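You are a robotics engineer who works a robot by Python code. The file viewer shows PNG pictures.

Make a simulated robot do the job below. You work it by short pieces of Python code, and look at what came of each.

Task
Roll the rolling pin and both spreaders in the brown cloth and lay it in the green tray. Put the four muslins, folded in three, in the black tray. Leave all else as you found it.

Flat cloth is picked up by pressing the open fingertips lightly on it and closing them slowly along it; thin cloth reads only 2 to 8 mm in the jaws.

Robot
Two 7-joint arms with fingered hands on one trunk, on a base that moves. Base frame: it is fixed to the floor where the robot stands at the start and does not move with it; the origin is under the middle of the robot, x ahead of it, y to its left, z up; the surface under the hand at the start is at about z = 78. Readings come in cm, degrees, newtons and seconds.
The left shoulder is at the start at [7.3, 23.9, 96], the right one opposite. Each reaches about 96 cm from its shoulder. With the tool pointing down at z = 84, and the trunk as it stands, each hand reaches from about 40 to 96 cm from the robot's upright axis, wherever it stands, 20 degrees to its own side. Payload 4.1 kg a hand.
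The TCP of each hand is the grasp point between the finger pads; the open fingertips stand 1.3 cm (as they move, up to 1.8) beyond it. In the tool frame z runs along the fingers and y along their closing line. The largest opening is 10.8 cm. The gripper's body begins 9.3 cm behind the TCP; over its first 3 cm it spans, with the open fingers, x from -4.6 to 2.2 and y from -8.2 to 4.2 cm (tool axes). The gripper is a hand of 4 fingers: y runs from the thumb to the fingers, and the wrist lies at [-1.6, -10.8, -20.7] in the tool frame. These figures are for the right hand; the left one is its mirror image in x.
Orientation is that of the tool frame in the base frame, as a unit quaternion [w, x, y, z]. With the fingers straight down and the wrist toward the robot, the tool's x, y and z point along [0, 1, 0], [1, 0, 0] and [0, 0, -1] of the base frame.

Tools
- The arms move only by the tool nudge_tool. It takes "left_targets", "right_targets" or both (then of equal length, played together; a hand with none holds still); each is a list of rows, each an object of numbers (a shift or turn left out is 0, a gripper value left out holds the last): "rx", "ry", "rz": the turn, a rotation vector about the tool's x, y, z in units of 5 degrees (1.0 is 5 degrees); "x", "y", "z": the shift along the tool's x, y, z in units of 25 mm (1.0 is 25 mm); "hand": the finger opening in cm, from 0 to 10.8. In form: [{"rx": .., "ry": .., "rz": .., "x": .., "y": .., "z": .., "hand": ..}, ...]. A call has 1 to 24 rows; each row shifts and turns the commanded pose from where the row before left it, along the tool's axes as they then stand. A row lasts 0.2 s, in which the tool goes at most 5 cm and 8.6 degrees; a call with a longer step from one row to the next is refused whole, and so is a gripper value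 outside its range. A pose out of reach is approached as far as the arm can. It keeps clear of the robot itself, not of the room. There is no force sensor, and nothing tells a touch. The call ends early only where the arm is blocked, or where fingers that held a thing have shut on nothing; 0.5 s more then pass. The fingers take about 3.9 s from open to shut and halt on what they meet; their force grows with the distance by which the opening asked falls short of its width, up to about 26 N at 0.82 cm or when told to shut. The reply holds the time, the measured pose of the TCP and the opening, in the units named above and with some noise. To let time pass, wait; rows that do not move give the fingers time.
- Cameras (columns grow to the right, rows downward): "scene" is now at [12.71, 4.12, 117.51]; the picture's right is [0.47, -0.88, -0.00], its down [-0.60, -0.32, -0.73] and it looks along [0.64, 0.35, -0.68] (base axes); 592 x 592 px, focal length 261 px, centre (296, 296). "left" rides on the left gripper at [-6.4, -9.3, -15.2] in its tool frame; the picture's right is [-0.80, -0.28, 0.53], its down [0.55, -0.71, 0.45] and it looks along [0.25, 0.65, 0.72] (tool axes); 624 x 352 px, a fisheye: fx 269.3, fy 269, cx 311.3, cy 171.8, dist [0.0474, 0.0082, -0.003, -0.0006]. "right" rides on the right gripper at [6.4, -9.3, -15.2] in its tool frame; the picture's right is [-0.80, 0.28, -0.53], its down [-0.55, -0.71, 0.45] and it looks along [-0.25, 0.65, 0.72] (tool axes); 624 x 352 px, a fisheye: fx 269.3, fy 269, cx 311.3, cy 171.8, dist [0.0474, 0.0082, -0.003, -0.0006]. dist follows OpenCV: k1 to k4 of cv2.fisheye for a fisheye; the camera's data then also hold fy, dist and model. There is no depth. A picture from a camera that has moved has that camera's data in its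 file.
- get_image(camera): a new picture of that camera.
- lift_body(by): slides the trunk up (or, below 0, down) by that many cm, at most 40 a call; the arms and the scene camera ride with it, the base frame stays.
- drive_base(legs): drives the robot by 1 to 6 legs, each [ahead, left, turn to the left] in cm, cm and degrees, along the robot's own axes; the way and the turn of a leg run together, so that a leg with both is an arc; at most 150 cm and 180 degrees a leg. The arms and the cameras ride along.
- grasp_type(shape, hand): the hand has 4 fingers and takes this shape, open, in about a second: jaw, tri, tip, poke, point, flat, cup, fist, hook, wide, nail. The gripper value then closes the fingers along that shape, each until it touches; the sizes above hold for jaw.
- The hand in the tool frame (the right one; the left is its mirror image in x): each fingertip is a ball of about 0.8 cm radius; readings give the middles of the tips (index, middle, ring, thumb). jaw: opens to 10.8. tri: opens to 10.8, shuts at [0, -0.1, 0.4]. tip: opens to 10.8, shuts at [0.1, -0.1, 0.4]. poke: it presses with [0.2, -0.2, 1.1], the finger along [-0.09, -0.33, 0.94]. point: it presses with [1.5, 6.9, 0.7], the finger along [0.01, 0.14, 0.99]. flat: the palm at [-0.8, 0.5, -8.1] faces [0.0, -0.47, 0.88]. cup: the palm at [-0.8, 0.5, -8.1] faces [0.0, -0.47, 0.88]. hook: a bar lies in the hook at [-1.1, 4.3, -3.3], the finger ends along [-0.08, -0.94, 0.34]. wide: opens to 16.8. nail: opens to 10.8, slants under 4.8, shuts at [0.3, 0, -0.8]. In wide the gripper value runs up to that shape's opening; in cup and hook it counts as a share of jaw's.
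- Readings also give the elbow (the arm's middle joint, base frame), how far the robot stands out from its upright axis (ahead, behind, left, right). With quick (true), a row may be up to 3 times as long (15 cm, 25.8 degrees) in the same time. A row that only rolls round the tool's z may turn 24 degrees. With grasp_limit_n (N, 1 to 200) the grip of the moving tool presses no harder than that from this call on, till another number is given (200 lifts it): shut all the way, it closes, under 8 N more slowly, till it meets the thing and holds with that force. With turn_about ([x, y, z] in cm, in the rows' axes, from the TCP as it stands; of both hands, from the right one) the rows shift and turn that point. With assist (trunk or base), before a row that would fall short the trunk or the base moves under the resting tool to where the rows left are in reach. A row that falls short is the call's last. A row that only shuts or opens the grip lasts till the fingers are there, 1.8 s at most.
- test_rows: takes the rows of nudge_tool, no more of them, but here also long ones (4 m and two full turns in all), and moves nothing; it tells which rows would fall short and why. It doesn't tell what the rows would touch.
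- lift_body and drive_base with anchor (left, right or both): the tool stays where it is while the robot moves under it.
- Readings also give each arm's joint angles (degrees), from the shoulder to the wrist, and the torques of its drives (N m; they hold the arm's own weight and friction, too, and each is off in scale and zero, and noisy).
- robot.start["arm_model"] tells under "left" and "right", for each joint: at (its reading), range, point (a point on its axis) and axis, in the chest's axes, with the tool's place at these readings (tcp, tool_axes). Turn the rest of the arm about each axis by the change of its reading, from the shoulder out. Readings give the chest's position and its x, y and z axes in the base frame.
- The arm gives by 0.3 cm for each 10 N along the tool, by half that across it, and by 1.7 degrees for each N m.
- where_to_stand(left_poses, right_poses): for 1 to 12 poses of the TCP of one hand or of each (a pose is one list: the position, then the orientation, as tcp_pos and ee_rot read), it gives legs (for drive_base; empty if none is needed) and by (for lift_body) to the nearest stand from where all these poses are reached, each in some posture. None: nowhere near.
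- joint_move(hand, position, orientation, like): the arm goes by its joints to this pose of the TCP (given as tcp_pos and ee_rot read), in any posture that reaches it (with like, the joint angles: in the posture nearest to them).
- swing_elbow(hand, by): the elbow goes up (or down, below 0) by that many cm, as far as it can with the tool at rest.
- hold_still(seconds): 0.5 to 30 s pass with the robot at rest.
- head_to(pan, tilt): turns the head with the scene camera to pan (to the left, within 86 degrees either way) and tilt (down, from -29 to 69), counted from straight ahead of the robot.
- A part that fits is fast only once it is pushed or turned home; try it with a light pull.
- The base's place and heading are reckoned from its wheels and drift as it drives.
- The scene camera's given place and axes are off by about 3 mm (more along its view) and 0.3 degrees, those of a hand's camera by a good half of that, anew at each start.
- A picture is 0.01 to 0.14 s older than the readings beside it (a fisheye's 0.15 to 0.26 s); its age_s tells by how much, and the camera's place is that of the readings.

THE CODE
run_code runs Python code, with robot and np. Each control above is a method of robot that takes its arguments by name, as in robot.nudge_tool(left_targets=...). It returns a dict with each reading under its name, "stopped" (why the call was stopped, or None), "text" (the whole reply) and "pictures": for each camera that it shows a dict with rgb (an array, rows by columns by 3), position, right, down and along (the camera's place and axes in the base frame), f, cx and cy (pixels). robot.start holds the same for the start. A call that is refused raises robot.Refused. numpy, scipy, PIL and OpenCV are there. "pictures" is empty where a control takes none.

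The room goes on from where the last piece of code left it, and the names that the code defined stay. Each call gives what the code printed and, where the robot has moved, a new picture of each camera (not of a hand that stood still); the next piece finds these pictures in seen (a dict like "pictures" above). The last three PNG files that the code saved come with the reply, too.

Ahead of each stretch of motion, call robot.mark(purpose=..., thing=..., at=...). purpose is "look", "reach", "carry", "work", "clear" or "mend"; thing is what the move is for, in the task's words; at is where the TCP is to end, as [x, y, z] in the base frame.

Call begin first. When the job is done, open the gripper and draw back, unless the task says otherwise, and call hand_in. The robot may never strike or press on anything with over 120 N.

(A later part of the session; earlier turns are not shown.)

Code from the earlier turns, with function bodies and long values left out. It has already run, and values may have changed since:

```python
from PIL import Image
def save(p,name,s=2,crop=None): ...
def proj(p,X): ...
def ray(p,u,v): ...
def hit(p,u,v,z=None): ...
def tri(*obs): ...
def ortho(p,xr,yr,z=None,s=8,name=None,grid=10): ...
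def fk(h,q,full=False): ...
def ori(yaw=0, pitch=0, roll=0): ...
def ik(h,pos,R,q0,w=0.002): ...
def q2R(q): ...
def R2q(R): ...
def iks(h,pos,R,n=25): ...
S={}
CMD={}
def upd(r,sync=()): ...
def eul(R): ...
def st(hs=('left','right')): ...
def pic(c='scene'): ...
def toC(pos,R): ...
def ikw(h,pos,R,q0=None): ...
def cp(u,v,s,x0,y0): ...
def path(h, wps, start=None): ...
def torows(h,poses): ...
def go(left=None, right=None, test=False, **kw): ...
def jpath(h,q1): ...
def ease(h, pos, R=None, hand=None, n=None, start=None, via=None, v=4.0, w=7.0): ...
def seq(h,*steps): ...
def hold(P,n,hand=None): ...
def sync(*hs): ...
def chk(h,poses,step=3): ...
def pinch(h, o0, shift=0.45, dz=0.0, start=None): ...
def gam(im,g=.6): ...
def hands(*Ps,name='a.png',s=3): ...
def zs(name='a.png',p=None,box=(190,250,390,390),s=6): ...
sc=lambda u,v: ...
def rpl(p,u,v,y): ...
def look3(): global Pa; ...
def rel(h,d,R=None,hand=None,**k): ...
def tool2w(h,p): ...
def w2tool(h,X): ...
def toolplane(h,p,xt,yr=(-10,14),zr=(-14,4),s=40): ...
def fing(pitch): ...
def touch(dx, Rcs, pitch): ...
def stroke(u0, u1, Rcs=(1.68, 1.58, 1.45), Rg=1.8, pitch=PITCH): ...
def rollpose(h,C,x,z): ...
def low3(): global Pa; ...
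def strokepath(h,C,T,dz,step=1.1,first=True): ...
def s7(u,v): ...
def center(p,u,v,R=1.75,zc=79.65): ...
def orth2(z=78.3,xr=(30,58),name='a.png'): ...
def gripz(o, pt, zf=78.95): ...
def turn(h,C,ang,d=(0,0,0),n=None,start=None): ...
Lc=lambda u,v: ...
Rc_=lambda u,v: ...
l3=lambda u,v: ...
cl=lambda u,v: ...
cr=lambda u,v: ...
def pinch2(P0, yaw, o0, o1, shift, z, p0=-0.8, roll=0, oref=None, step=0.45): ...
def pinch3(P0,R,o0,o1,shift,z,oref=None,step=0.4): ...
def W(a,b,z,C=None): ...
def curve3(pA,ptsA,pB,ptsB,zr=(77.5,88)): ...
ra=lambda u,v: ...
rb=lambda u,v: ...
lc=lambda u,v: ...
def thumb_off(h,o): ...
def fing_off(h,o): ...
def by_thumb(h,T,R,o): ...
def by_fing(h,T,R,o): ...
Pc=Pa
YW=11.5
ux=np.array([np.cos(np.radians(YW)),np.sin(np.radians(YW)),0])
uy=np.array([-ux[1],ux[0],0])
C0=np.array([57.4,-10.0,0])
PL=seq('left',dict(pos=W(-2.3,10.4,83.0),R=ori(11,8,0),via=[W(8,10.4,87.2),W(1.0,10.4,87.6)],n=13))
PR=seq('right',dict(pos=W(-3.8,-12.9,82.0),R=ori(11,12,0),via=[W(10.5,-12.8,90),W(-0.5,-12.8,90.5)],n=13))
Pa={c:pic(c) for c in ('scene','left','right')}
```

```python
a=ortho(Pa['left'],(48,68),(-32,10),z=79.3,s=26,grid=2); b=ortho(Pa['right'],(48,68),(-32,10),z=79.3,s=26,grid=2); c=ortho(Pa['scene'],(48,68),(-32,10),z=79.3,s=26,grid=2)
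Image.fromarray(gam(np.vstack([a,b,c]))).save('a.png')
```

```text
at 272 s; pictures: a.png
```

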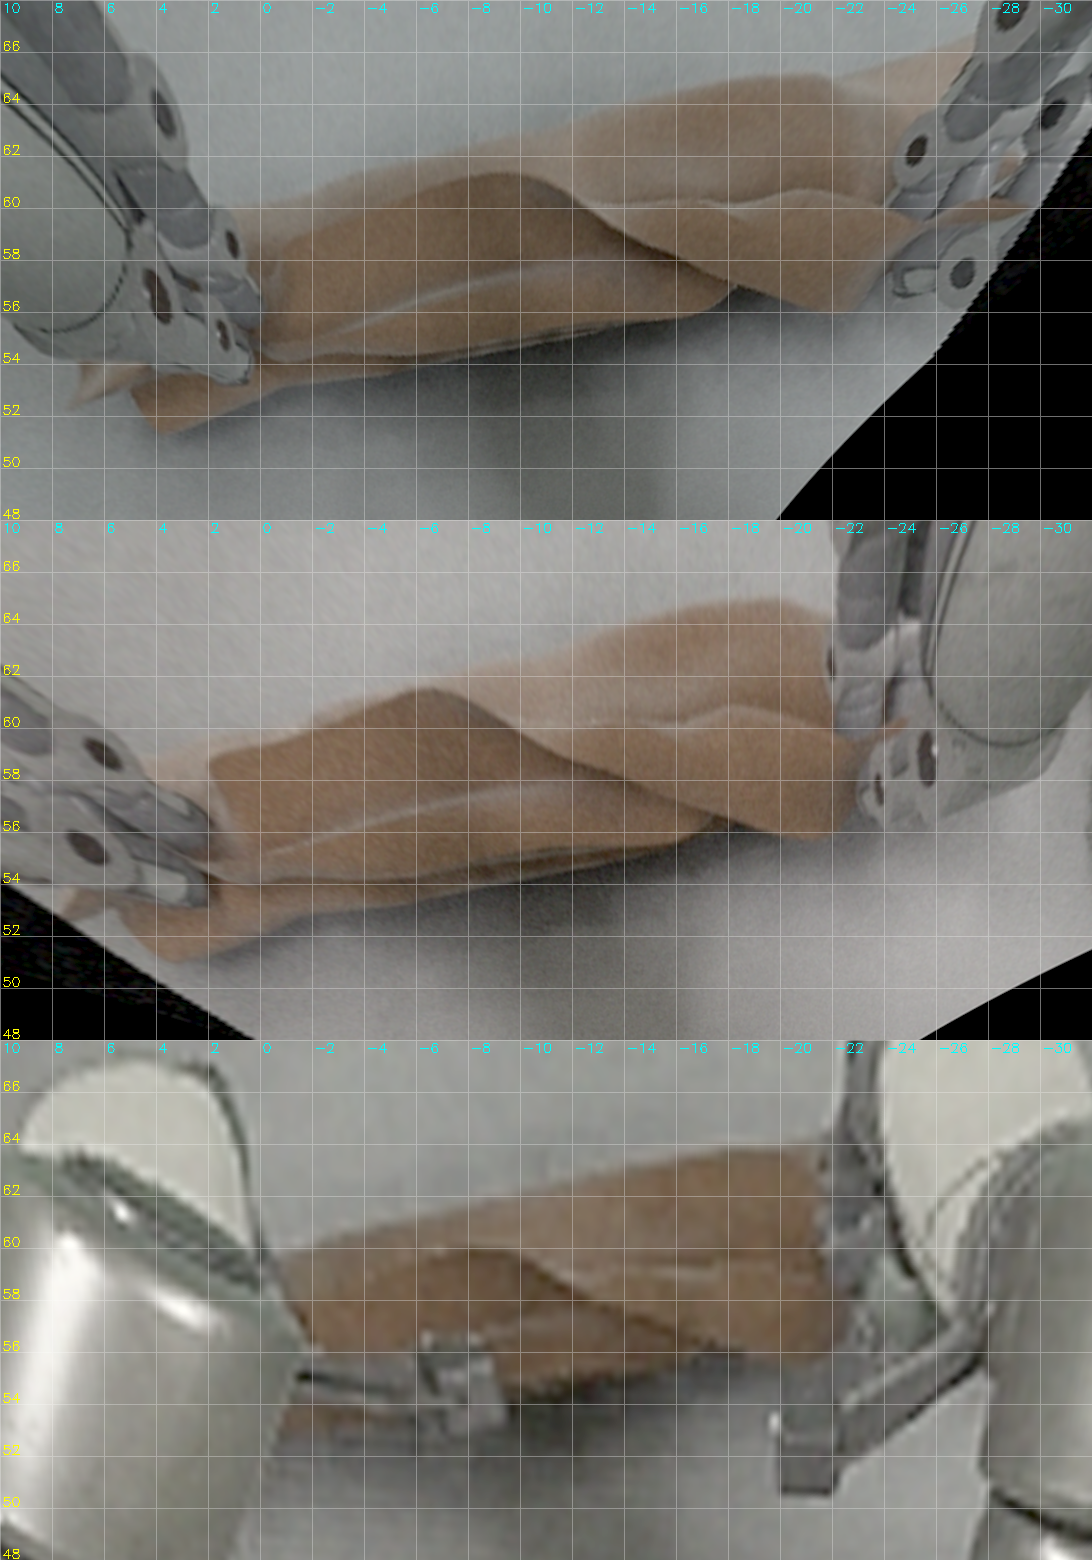

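```python
PL=seq('left',dict(pos=W(-3.5,10.4,81.9),R=ori(11,6,0),n=3),dict(pos=W(-4.6,10.2,80.7),R=ori(11,2,0),hand=1.8,n=3),dict(pos=W(-5.2,10.0,79.55),R=ori(11,-3,0),n=2),dict(pos=W(-8.8,9.6,79.5),n=3),dict(pos=W(-8,9.0,85),R=ori(11,0,0),hand=4,n=4))
PR=seq('right',dict(pos=W(-5.4,-12.9,80.7),R=ori(11,6,0),n=3),dict(pos=W(-6.6,-12.9,79.9),R=ori(11,0,0),hand=1.8,n=3),dict(pos=W(-7.8,-12.9,79.55),R=ori(11,-3,0),n=2),dict(pos=W(-11,-12.9,79.5),n=3),dict(pos=W(-8,-11,85),R=ori(11,0,0),hand=4,n=4))
chk('left',PL[8:11],2)
go(PL,PR); st(); Pa={c:pic(c) for c in ('scene','left','right')}
zs(p=Pa['scene'],box=(200,255,360,365),s=7.5); save(gam(Pa['left']['rgb']),'b.png',3.2,(250,0,624,320)); save(gam(Pa['right']['rgb']),'c.png',3.2,(0,0,374,320))
```

```text
left [49. -2. 80.] [65.0, 48.0, -106.0, 127.0, 21.0, -84.0, 126.0] 0.0 [ 40.  30. 114.]
left [47. -2. 80.] [64.0, 46.0, -107.0, 130.0, 20.0, -87.0, 128.0] 0.0 [ 40.  29. 113.]
t 275.8 base [-1.7, -12.51, -3.0] chest [-1.41, -12.32, 122.0]
left [47.83, -2.78, 84.88] [11.1 -0.  -0.2] open 3.84 err [ 0.06 -0.   -0.12] q [69.0, 48.0, -105.0, 136.0, 23.0, -93.0, 129.0] elb [41.3, 29.0, 115.7]
right [51.77, -22.37, 84.94] [10.9 -0.3  0. ] open 3.88 err [ 0.02  0.   -0.06] q [42.0, 40.0, -68.0, 126.0, 18.0, -84.0, 72.0] elb [29.3, -57.4, 101.0]
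at 276 s; pictures: scene, right, left, a.png, b.png, c.png
```

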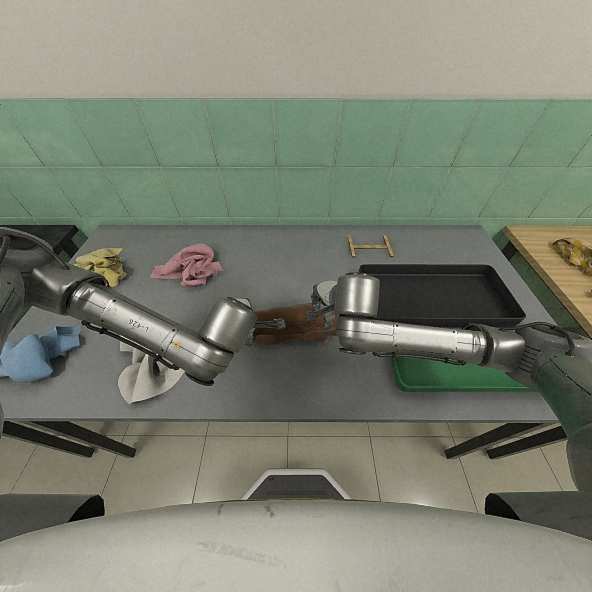

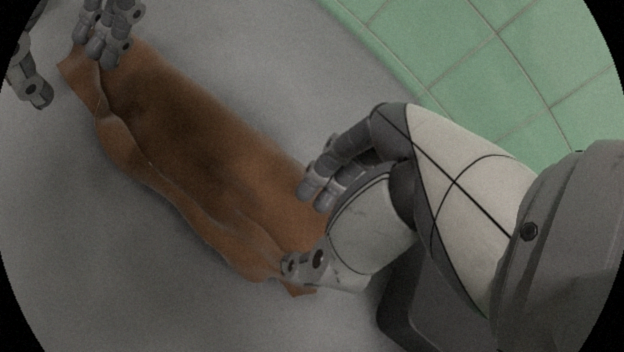

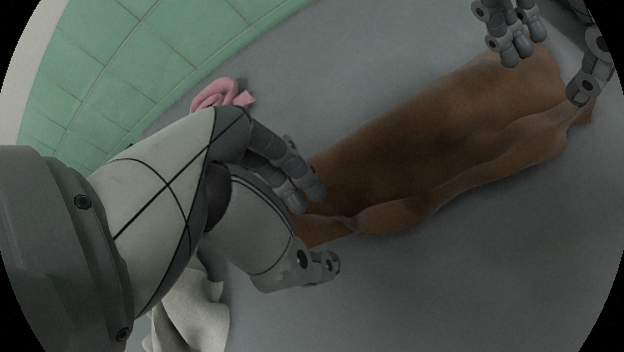

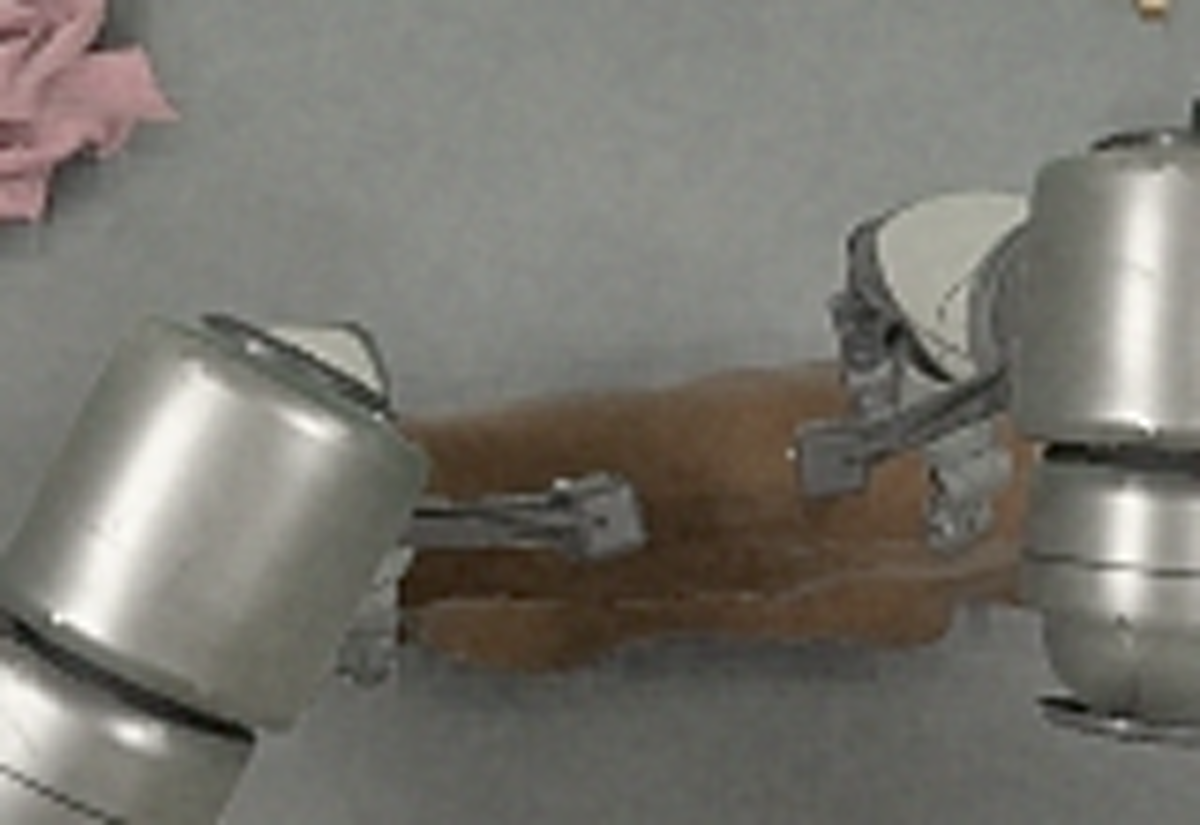

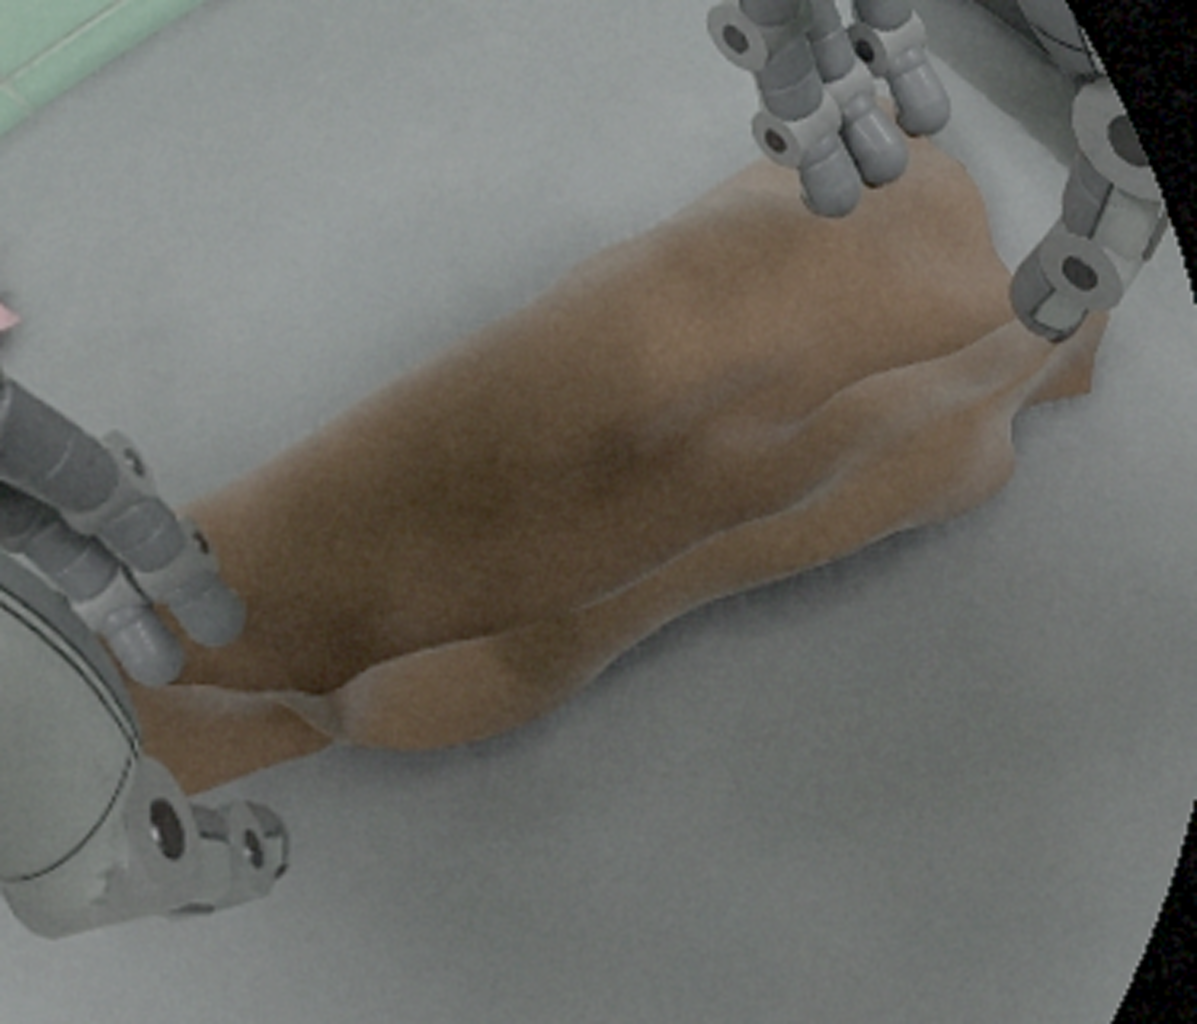

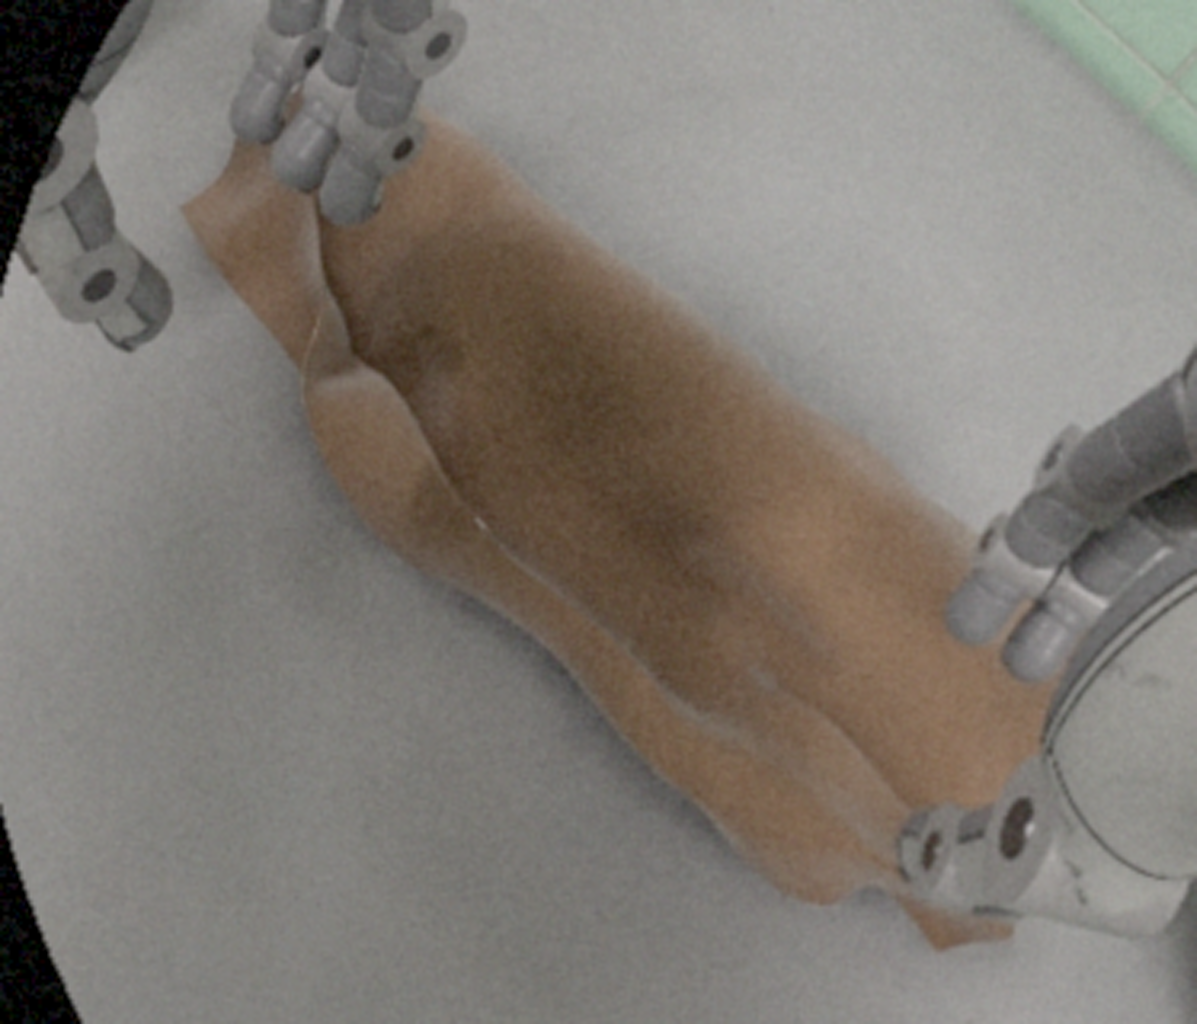

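```python
def orth3(xr,yr,z,s=26,name='a.png',cams=('left','right','scene'),grid=2,g=.7):
    Image.fromarray(gam(np.vstack([ortho(Pa[c],xr,yr,z=z,s=s,grid=grid) for c in cams]),g)).save(name)
orth3((44,66),(-32,10),79.0,s=24)
```

```text
at 276 s; pictures: a.png
```

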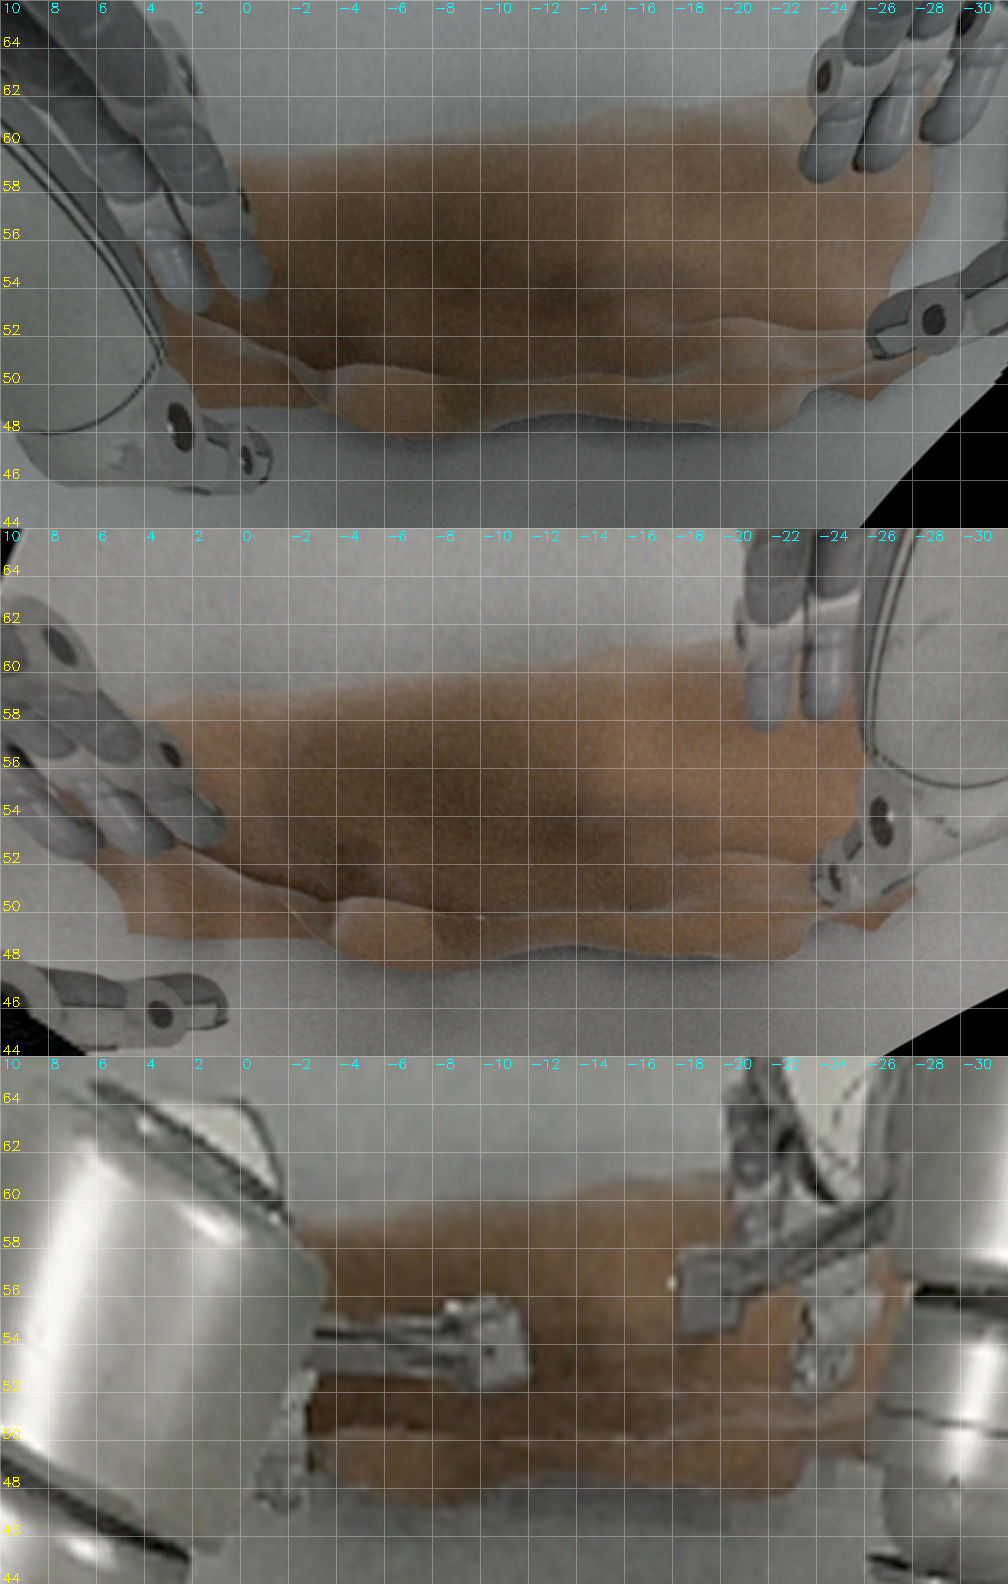

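```python
YW=6.2; ux=np.array([np.cos(np.radians(YW)),np.sin(np.radians(YW)),0]); uy=np.array([-ux[1],ux[0],0]); C0=np.array([56.5,-10.2,0])
robot.mark(purpose='reach',thing='brown cloth roll',at=[57,-10,80.1])
Rg=ori(YW,5,0)
PL=seq('left',dict(pos=W(0.8,9.0,84.5),R=Rg,hand=7,n=5)); PR=seq('right',dict(pos=W(0.8,-9.8,84.5),R=Rg,hand=7,n=5))
go(PL,PR,grasp_limit_n=12); st(); Pa={c:pic(c) for c in ('scene','left','right')}
orth3((44,66),(-32,10),80.0,s=24); save(np.hstack([gam(Pa['left']['rgb'][:,250:]),gam(Pa['right']['rgb'][:,:374])]),'b.png',2)
```

```text
t 277.4 base [-1.7, -12.51, -3.0] chest [-1.38, -12.3, 122.06]
left [56.33, -1.07, 84.37] [6.3 5.  0.1] open 6.99 err [ 0.01  0.1  -0.13] q [71.0, 51.0, -105.0, 124.0, 18.0, -79.0, 120.0] elb [40.9, 30.3, 117.6]
right [58.35, -19.8, 84.47] [6.4 4.7 0.1] open 6.95 err [-0.    0.06 -0.03] q [45.0, 34.0, -68.0, 114.0, 13.0, -80.0, 75.0] elb [31.8, -53.5, 100.5]
at 277 s; pictures: scene, right, left, a.png, b.png
```

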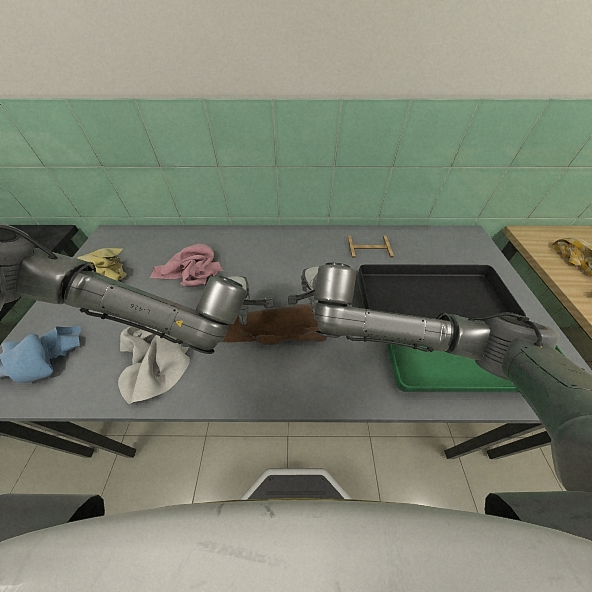

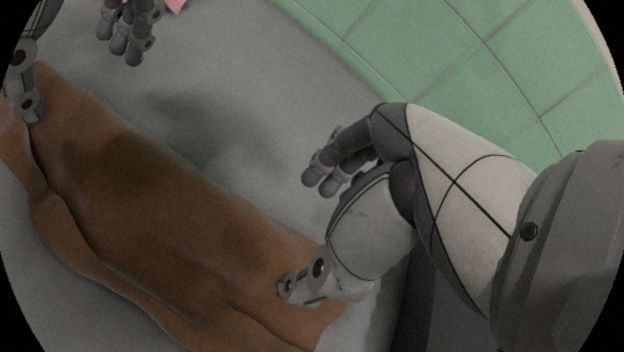

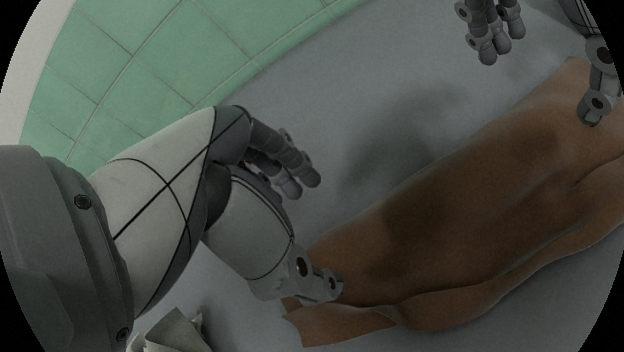

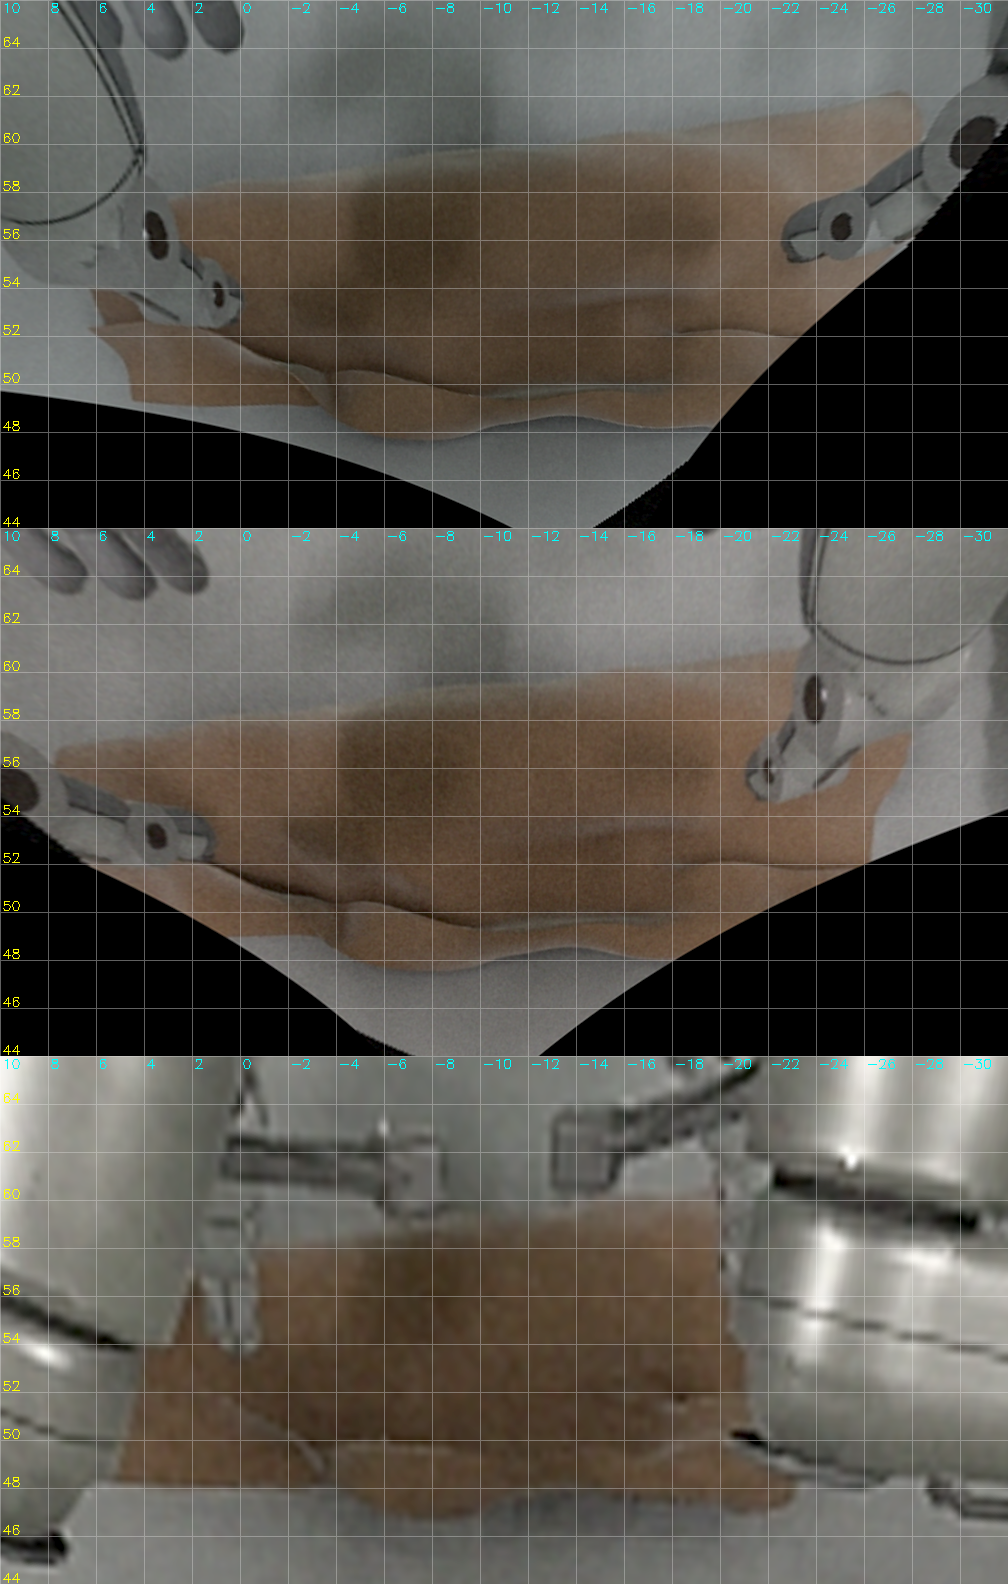

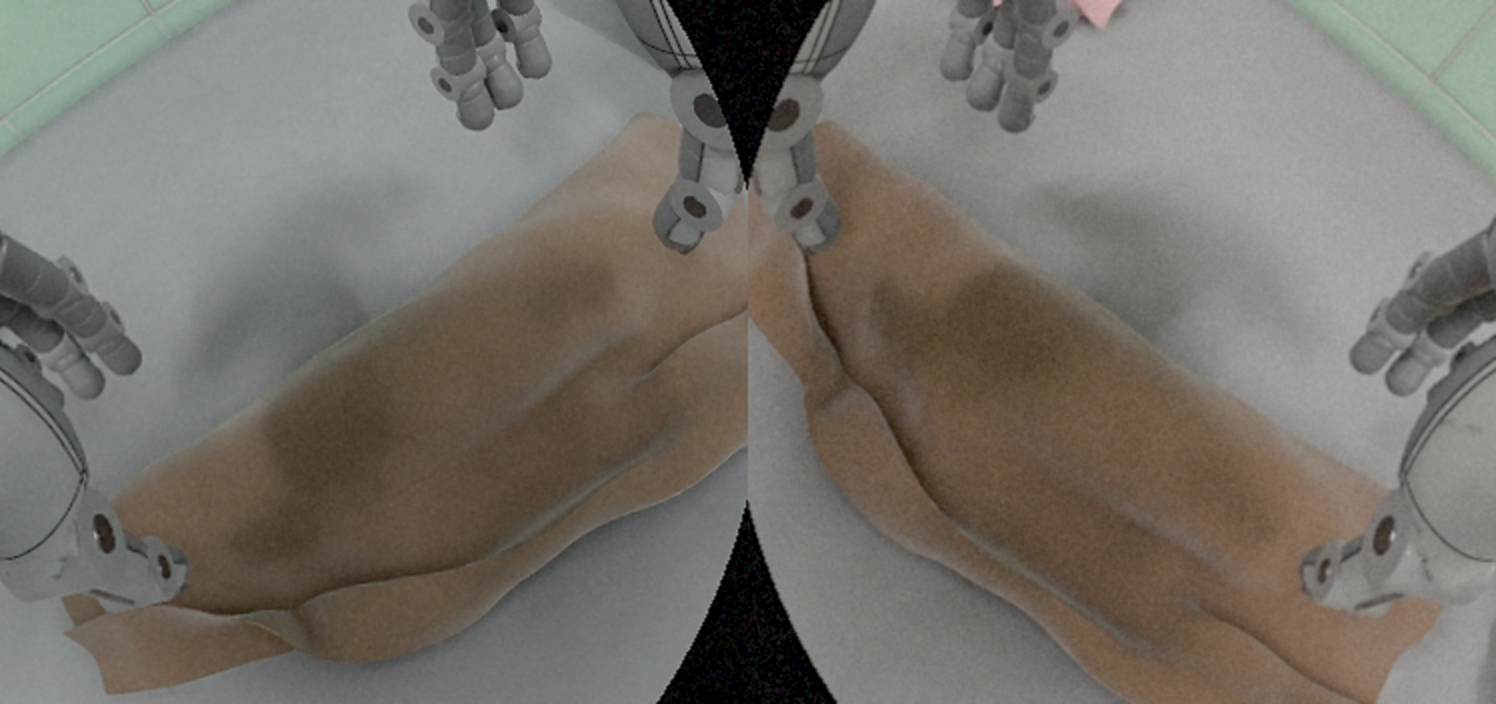

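```python
PL=seq('left',dict(pos=W(0.9,9.0,80.2),n=4)); PR=seq('right',dict(pos=W(0.4,-9.8,80.15),n=4))
for i,o in enumerate(np.linspace(6.5,3.0,8)):
    t=(i+1)/8; PL.append((W(0.9-0.8*t,9.0,80.2),Rg,o)); PR.append((W(0.4-0.3*t,-9.8,80.15),Rg,o))
PL=hold(PL,3,0); PR=hold(PR,3,0)
go(PL,PR); st(); print(S['left_fingertips'],S['right_fingertips']); Pa={c:pic(c) for c in ('scene','left','right')}
orth3((44,66),(-32,10),80.0,s=24); save(np.hstack([gam(Pa['left']['rgb'][:,250:]),gam(Pa['right']['rgb'][:,:374])]),'b.png',2)
```

```text
t 282.6 base [-1.7, -12.51, -3.0] chest [-1.46, -12.29, 122.05]
left [55.64, -1.19, 80.15] [6.5 5.  0. ] open 2.7 err [ 0.01  0.05 -0.05] q [66.0, 48.0, -107.0, 120.0, 14.0, -78.0, 122.0] elb [40.5, 29.7, 114.3]
right [57.65, -19.8, 80.27] [ 6.4  4.9 -0. ] open 3.67 err [-0.01  0.13  0.12] q [41.0, 33.0, -70.0, 110.0, 9.0, -76.0, 75.0] elb [30.0, -53.2, 98.4]
[[-0.88, 2.62, 0.36], [0.96, 0.92, 0.77], [2.71, 1.06, -0.02], [0.38, -3.37, 0.29]] [[0.9, 2.42, 0.43], [-1.01, 2.56, 0.35], [-2.8, 2.32, 0.15], [-0.23, -2.86, 0.25]]
at 283 s; pictures: scene, right, left, a.png, b.png
```

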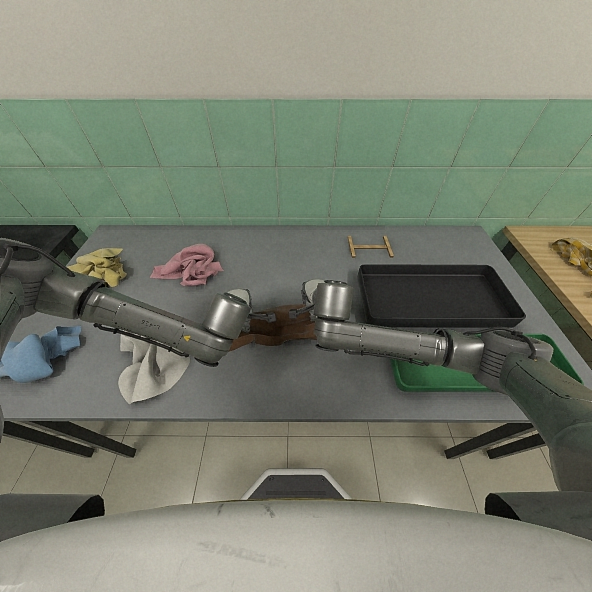

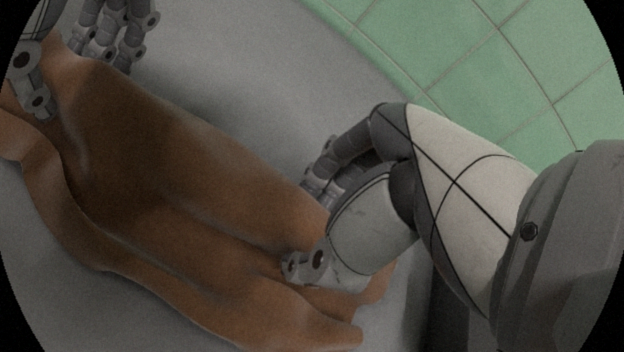

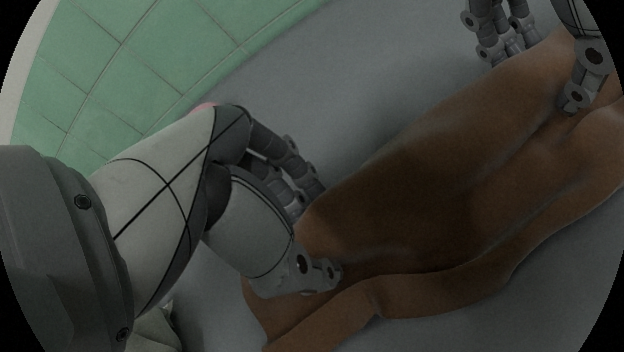

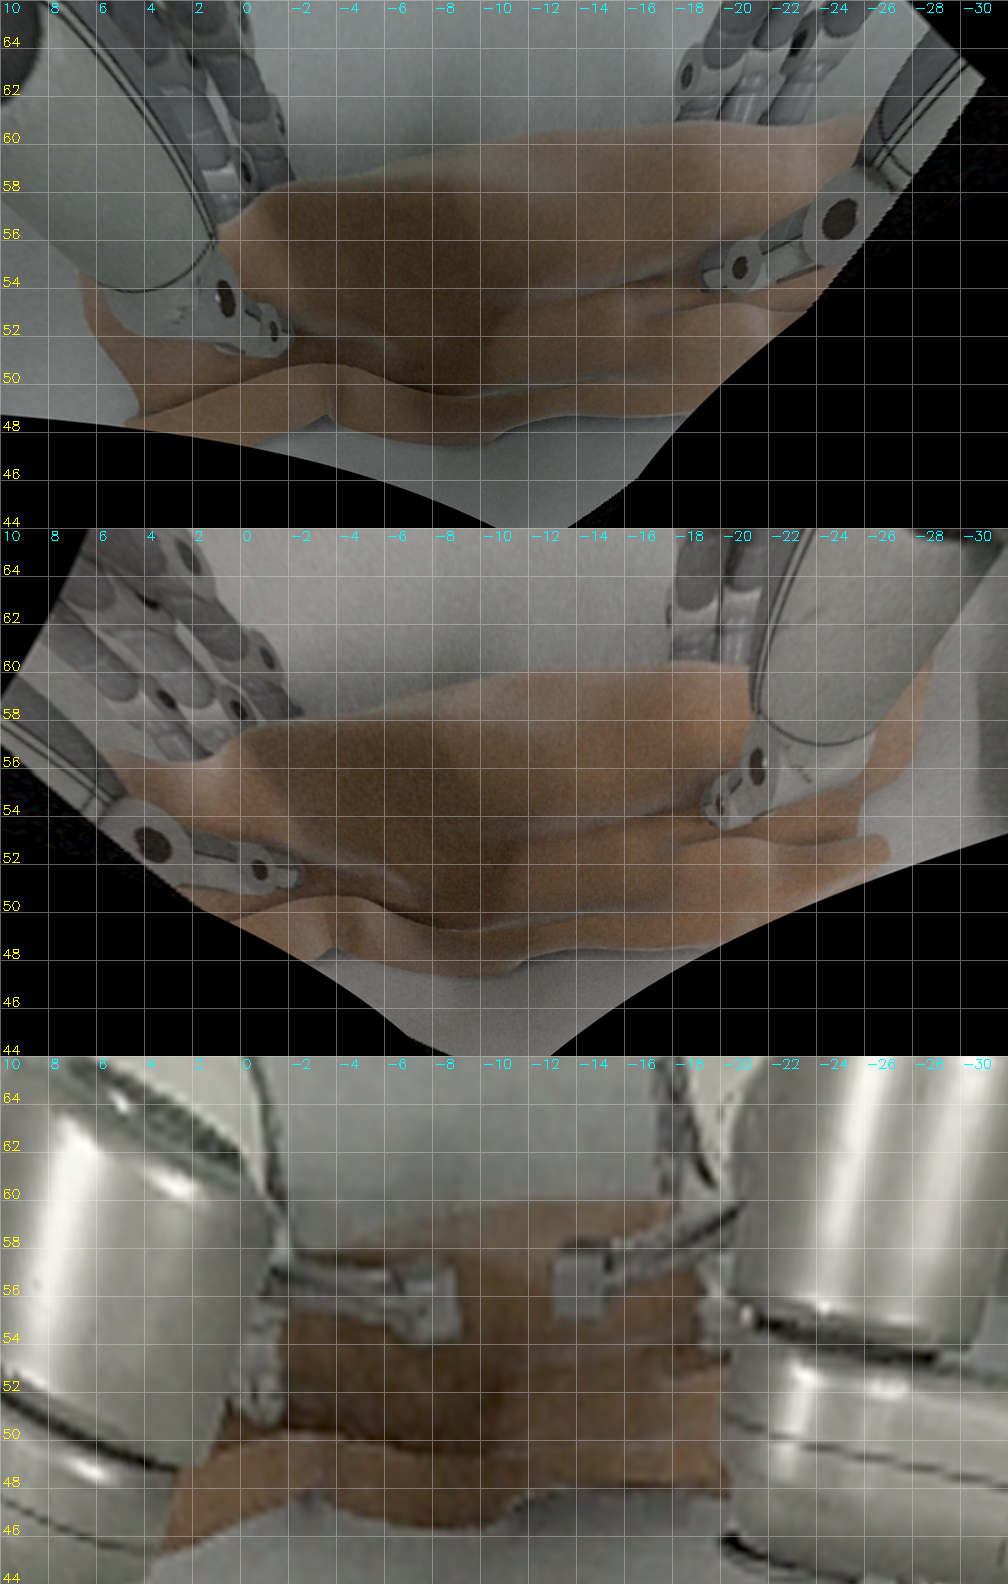

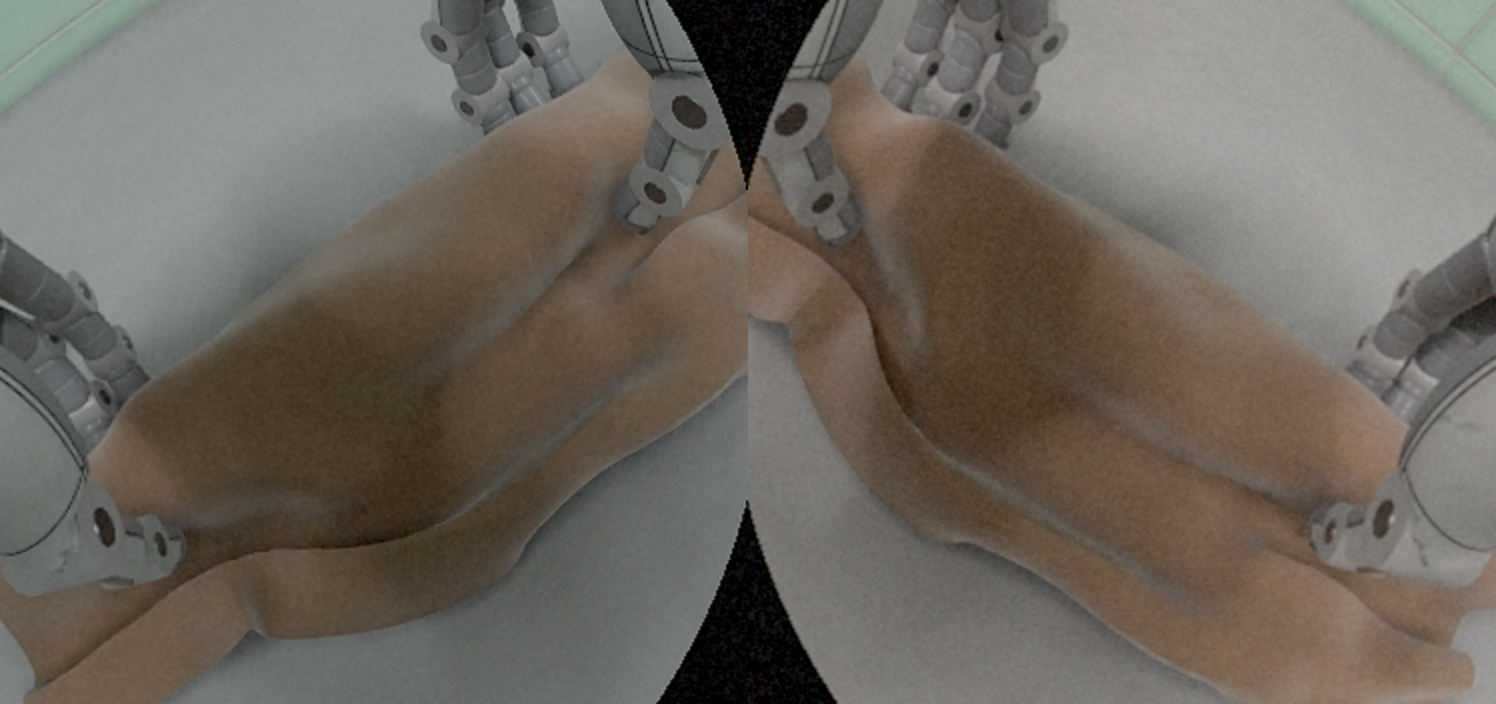

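```python
robot.mark(purpose='carry',thing='brown cloth roll',at=[40,-62,81])
go(seq('left',rel('left',(0,0,1.5),n=2),rel('left',(-2,0,12),n=6)),seq('right',rel('right',(0,0,1.5),n=2),rel('right',(-2,0,12),n=6)))
st(); print(S['left_fingertips'],S['right_fingertips']); Pa={c:pic(c) for c in ('scene','left','right')}
zs(p=Pa['scene'],box=(190,255,370,375),s=7); save(np.hstack([gam(Pa['left']['rgb'][:,250:]),gam(Pa['right']['rgb'][:,:374])]),'b.png',2)
```

```text
STOPPED: stopped in row 6 (right hand): the held thing left the tool; the commanded pose is now the measured one
STOPPED stopped in row 6 (right hand): the held thing left the tool; the commanded pose is now the measured one
t 284.6 base [-1.7, -12.51, -3.0] chest [-1.41, -12.29, 121.98]
left [54.56, -1.12, 87.03] [6.4 5.  0. ] open 0.99 err [0. 0. 0.] q [72.0, 52.0, -104.0, 130.0, 20.0, -83.0, 120.0] elb [40.69, 31.0, 118.6]
right [56.64, -19.98, 87.05] [ 6.4  4.8 -0. ] open 1.84 err [0. 0. 0.] q [45.0, 35.0, -67.0, 119.0, 14.0, -85.0, 75.0] elb [31.8, -54.1, 101.0]
[[-0.85, 1.17, 0.22], [0.92, 0.13, 0.53], [2.8, 0.37, 0.1], [0.03, -1.32, 0.16]] [[0.89, 1.71, 0.41], [-0.9, 1.7, 0.41], [-2.83, 1.75, -0.03], [-0.12, -1.84, 0.27]]
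at 285 s; pictures: scene, right, left, a.png, b.png
```

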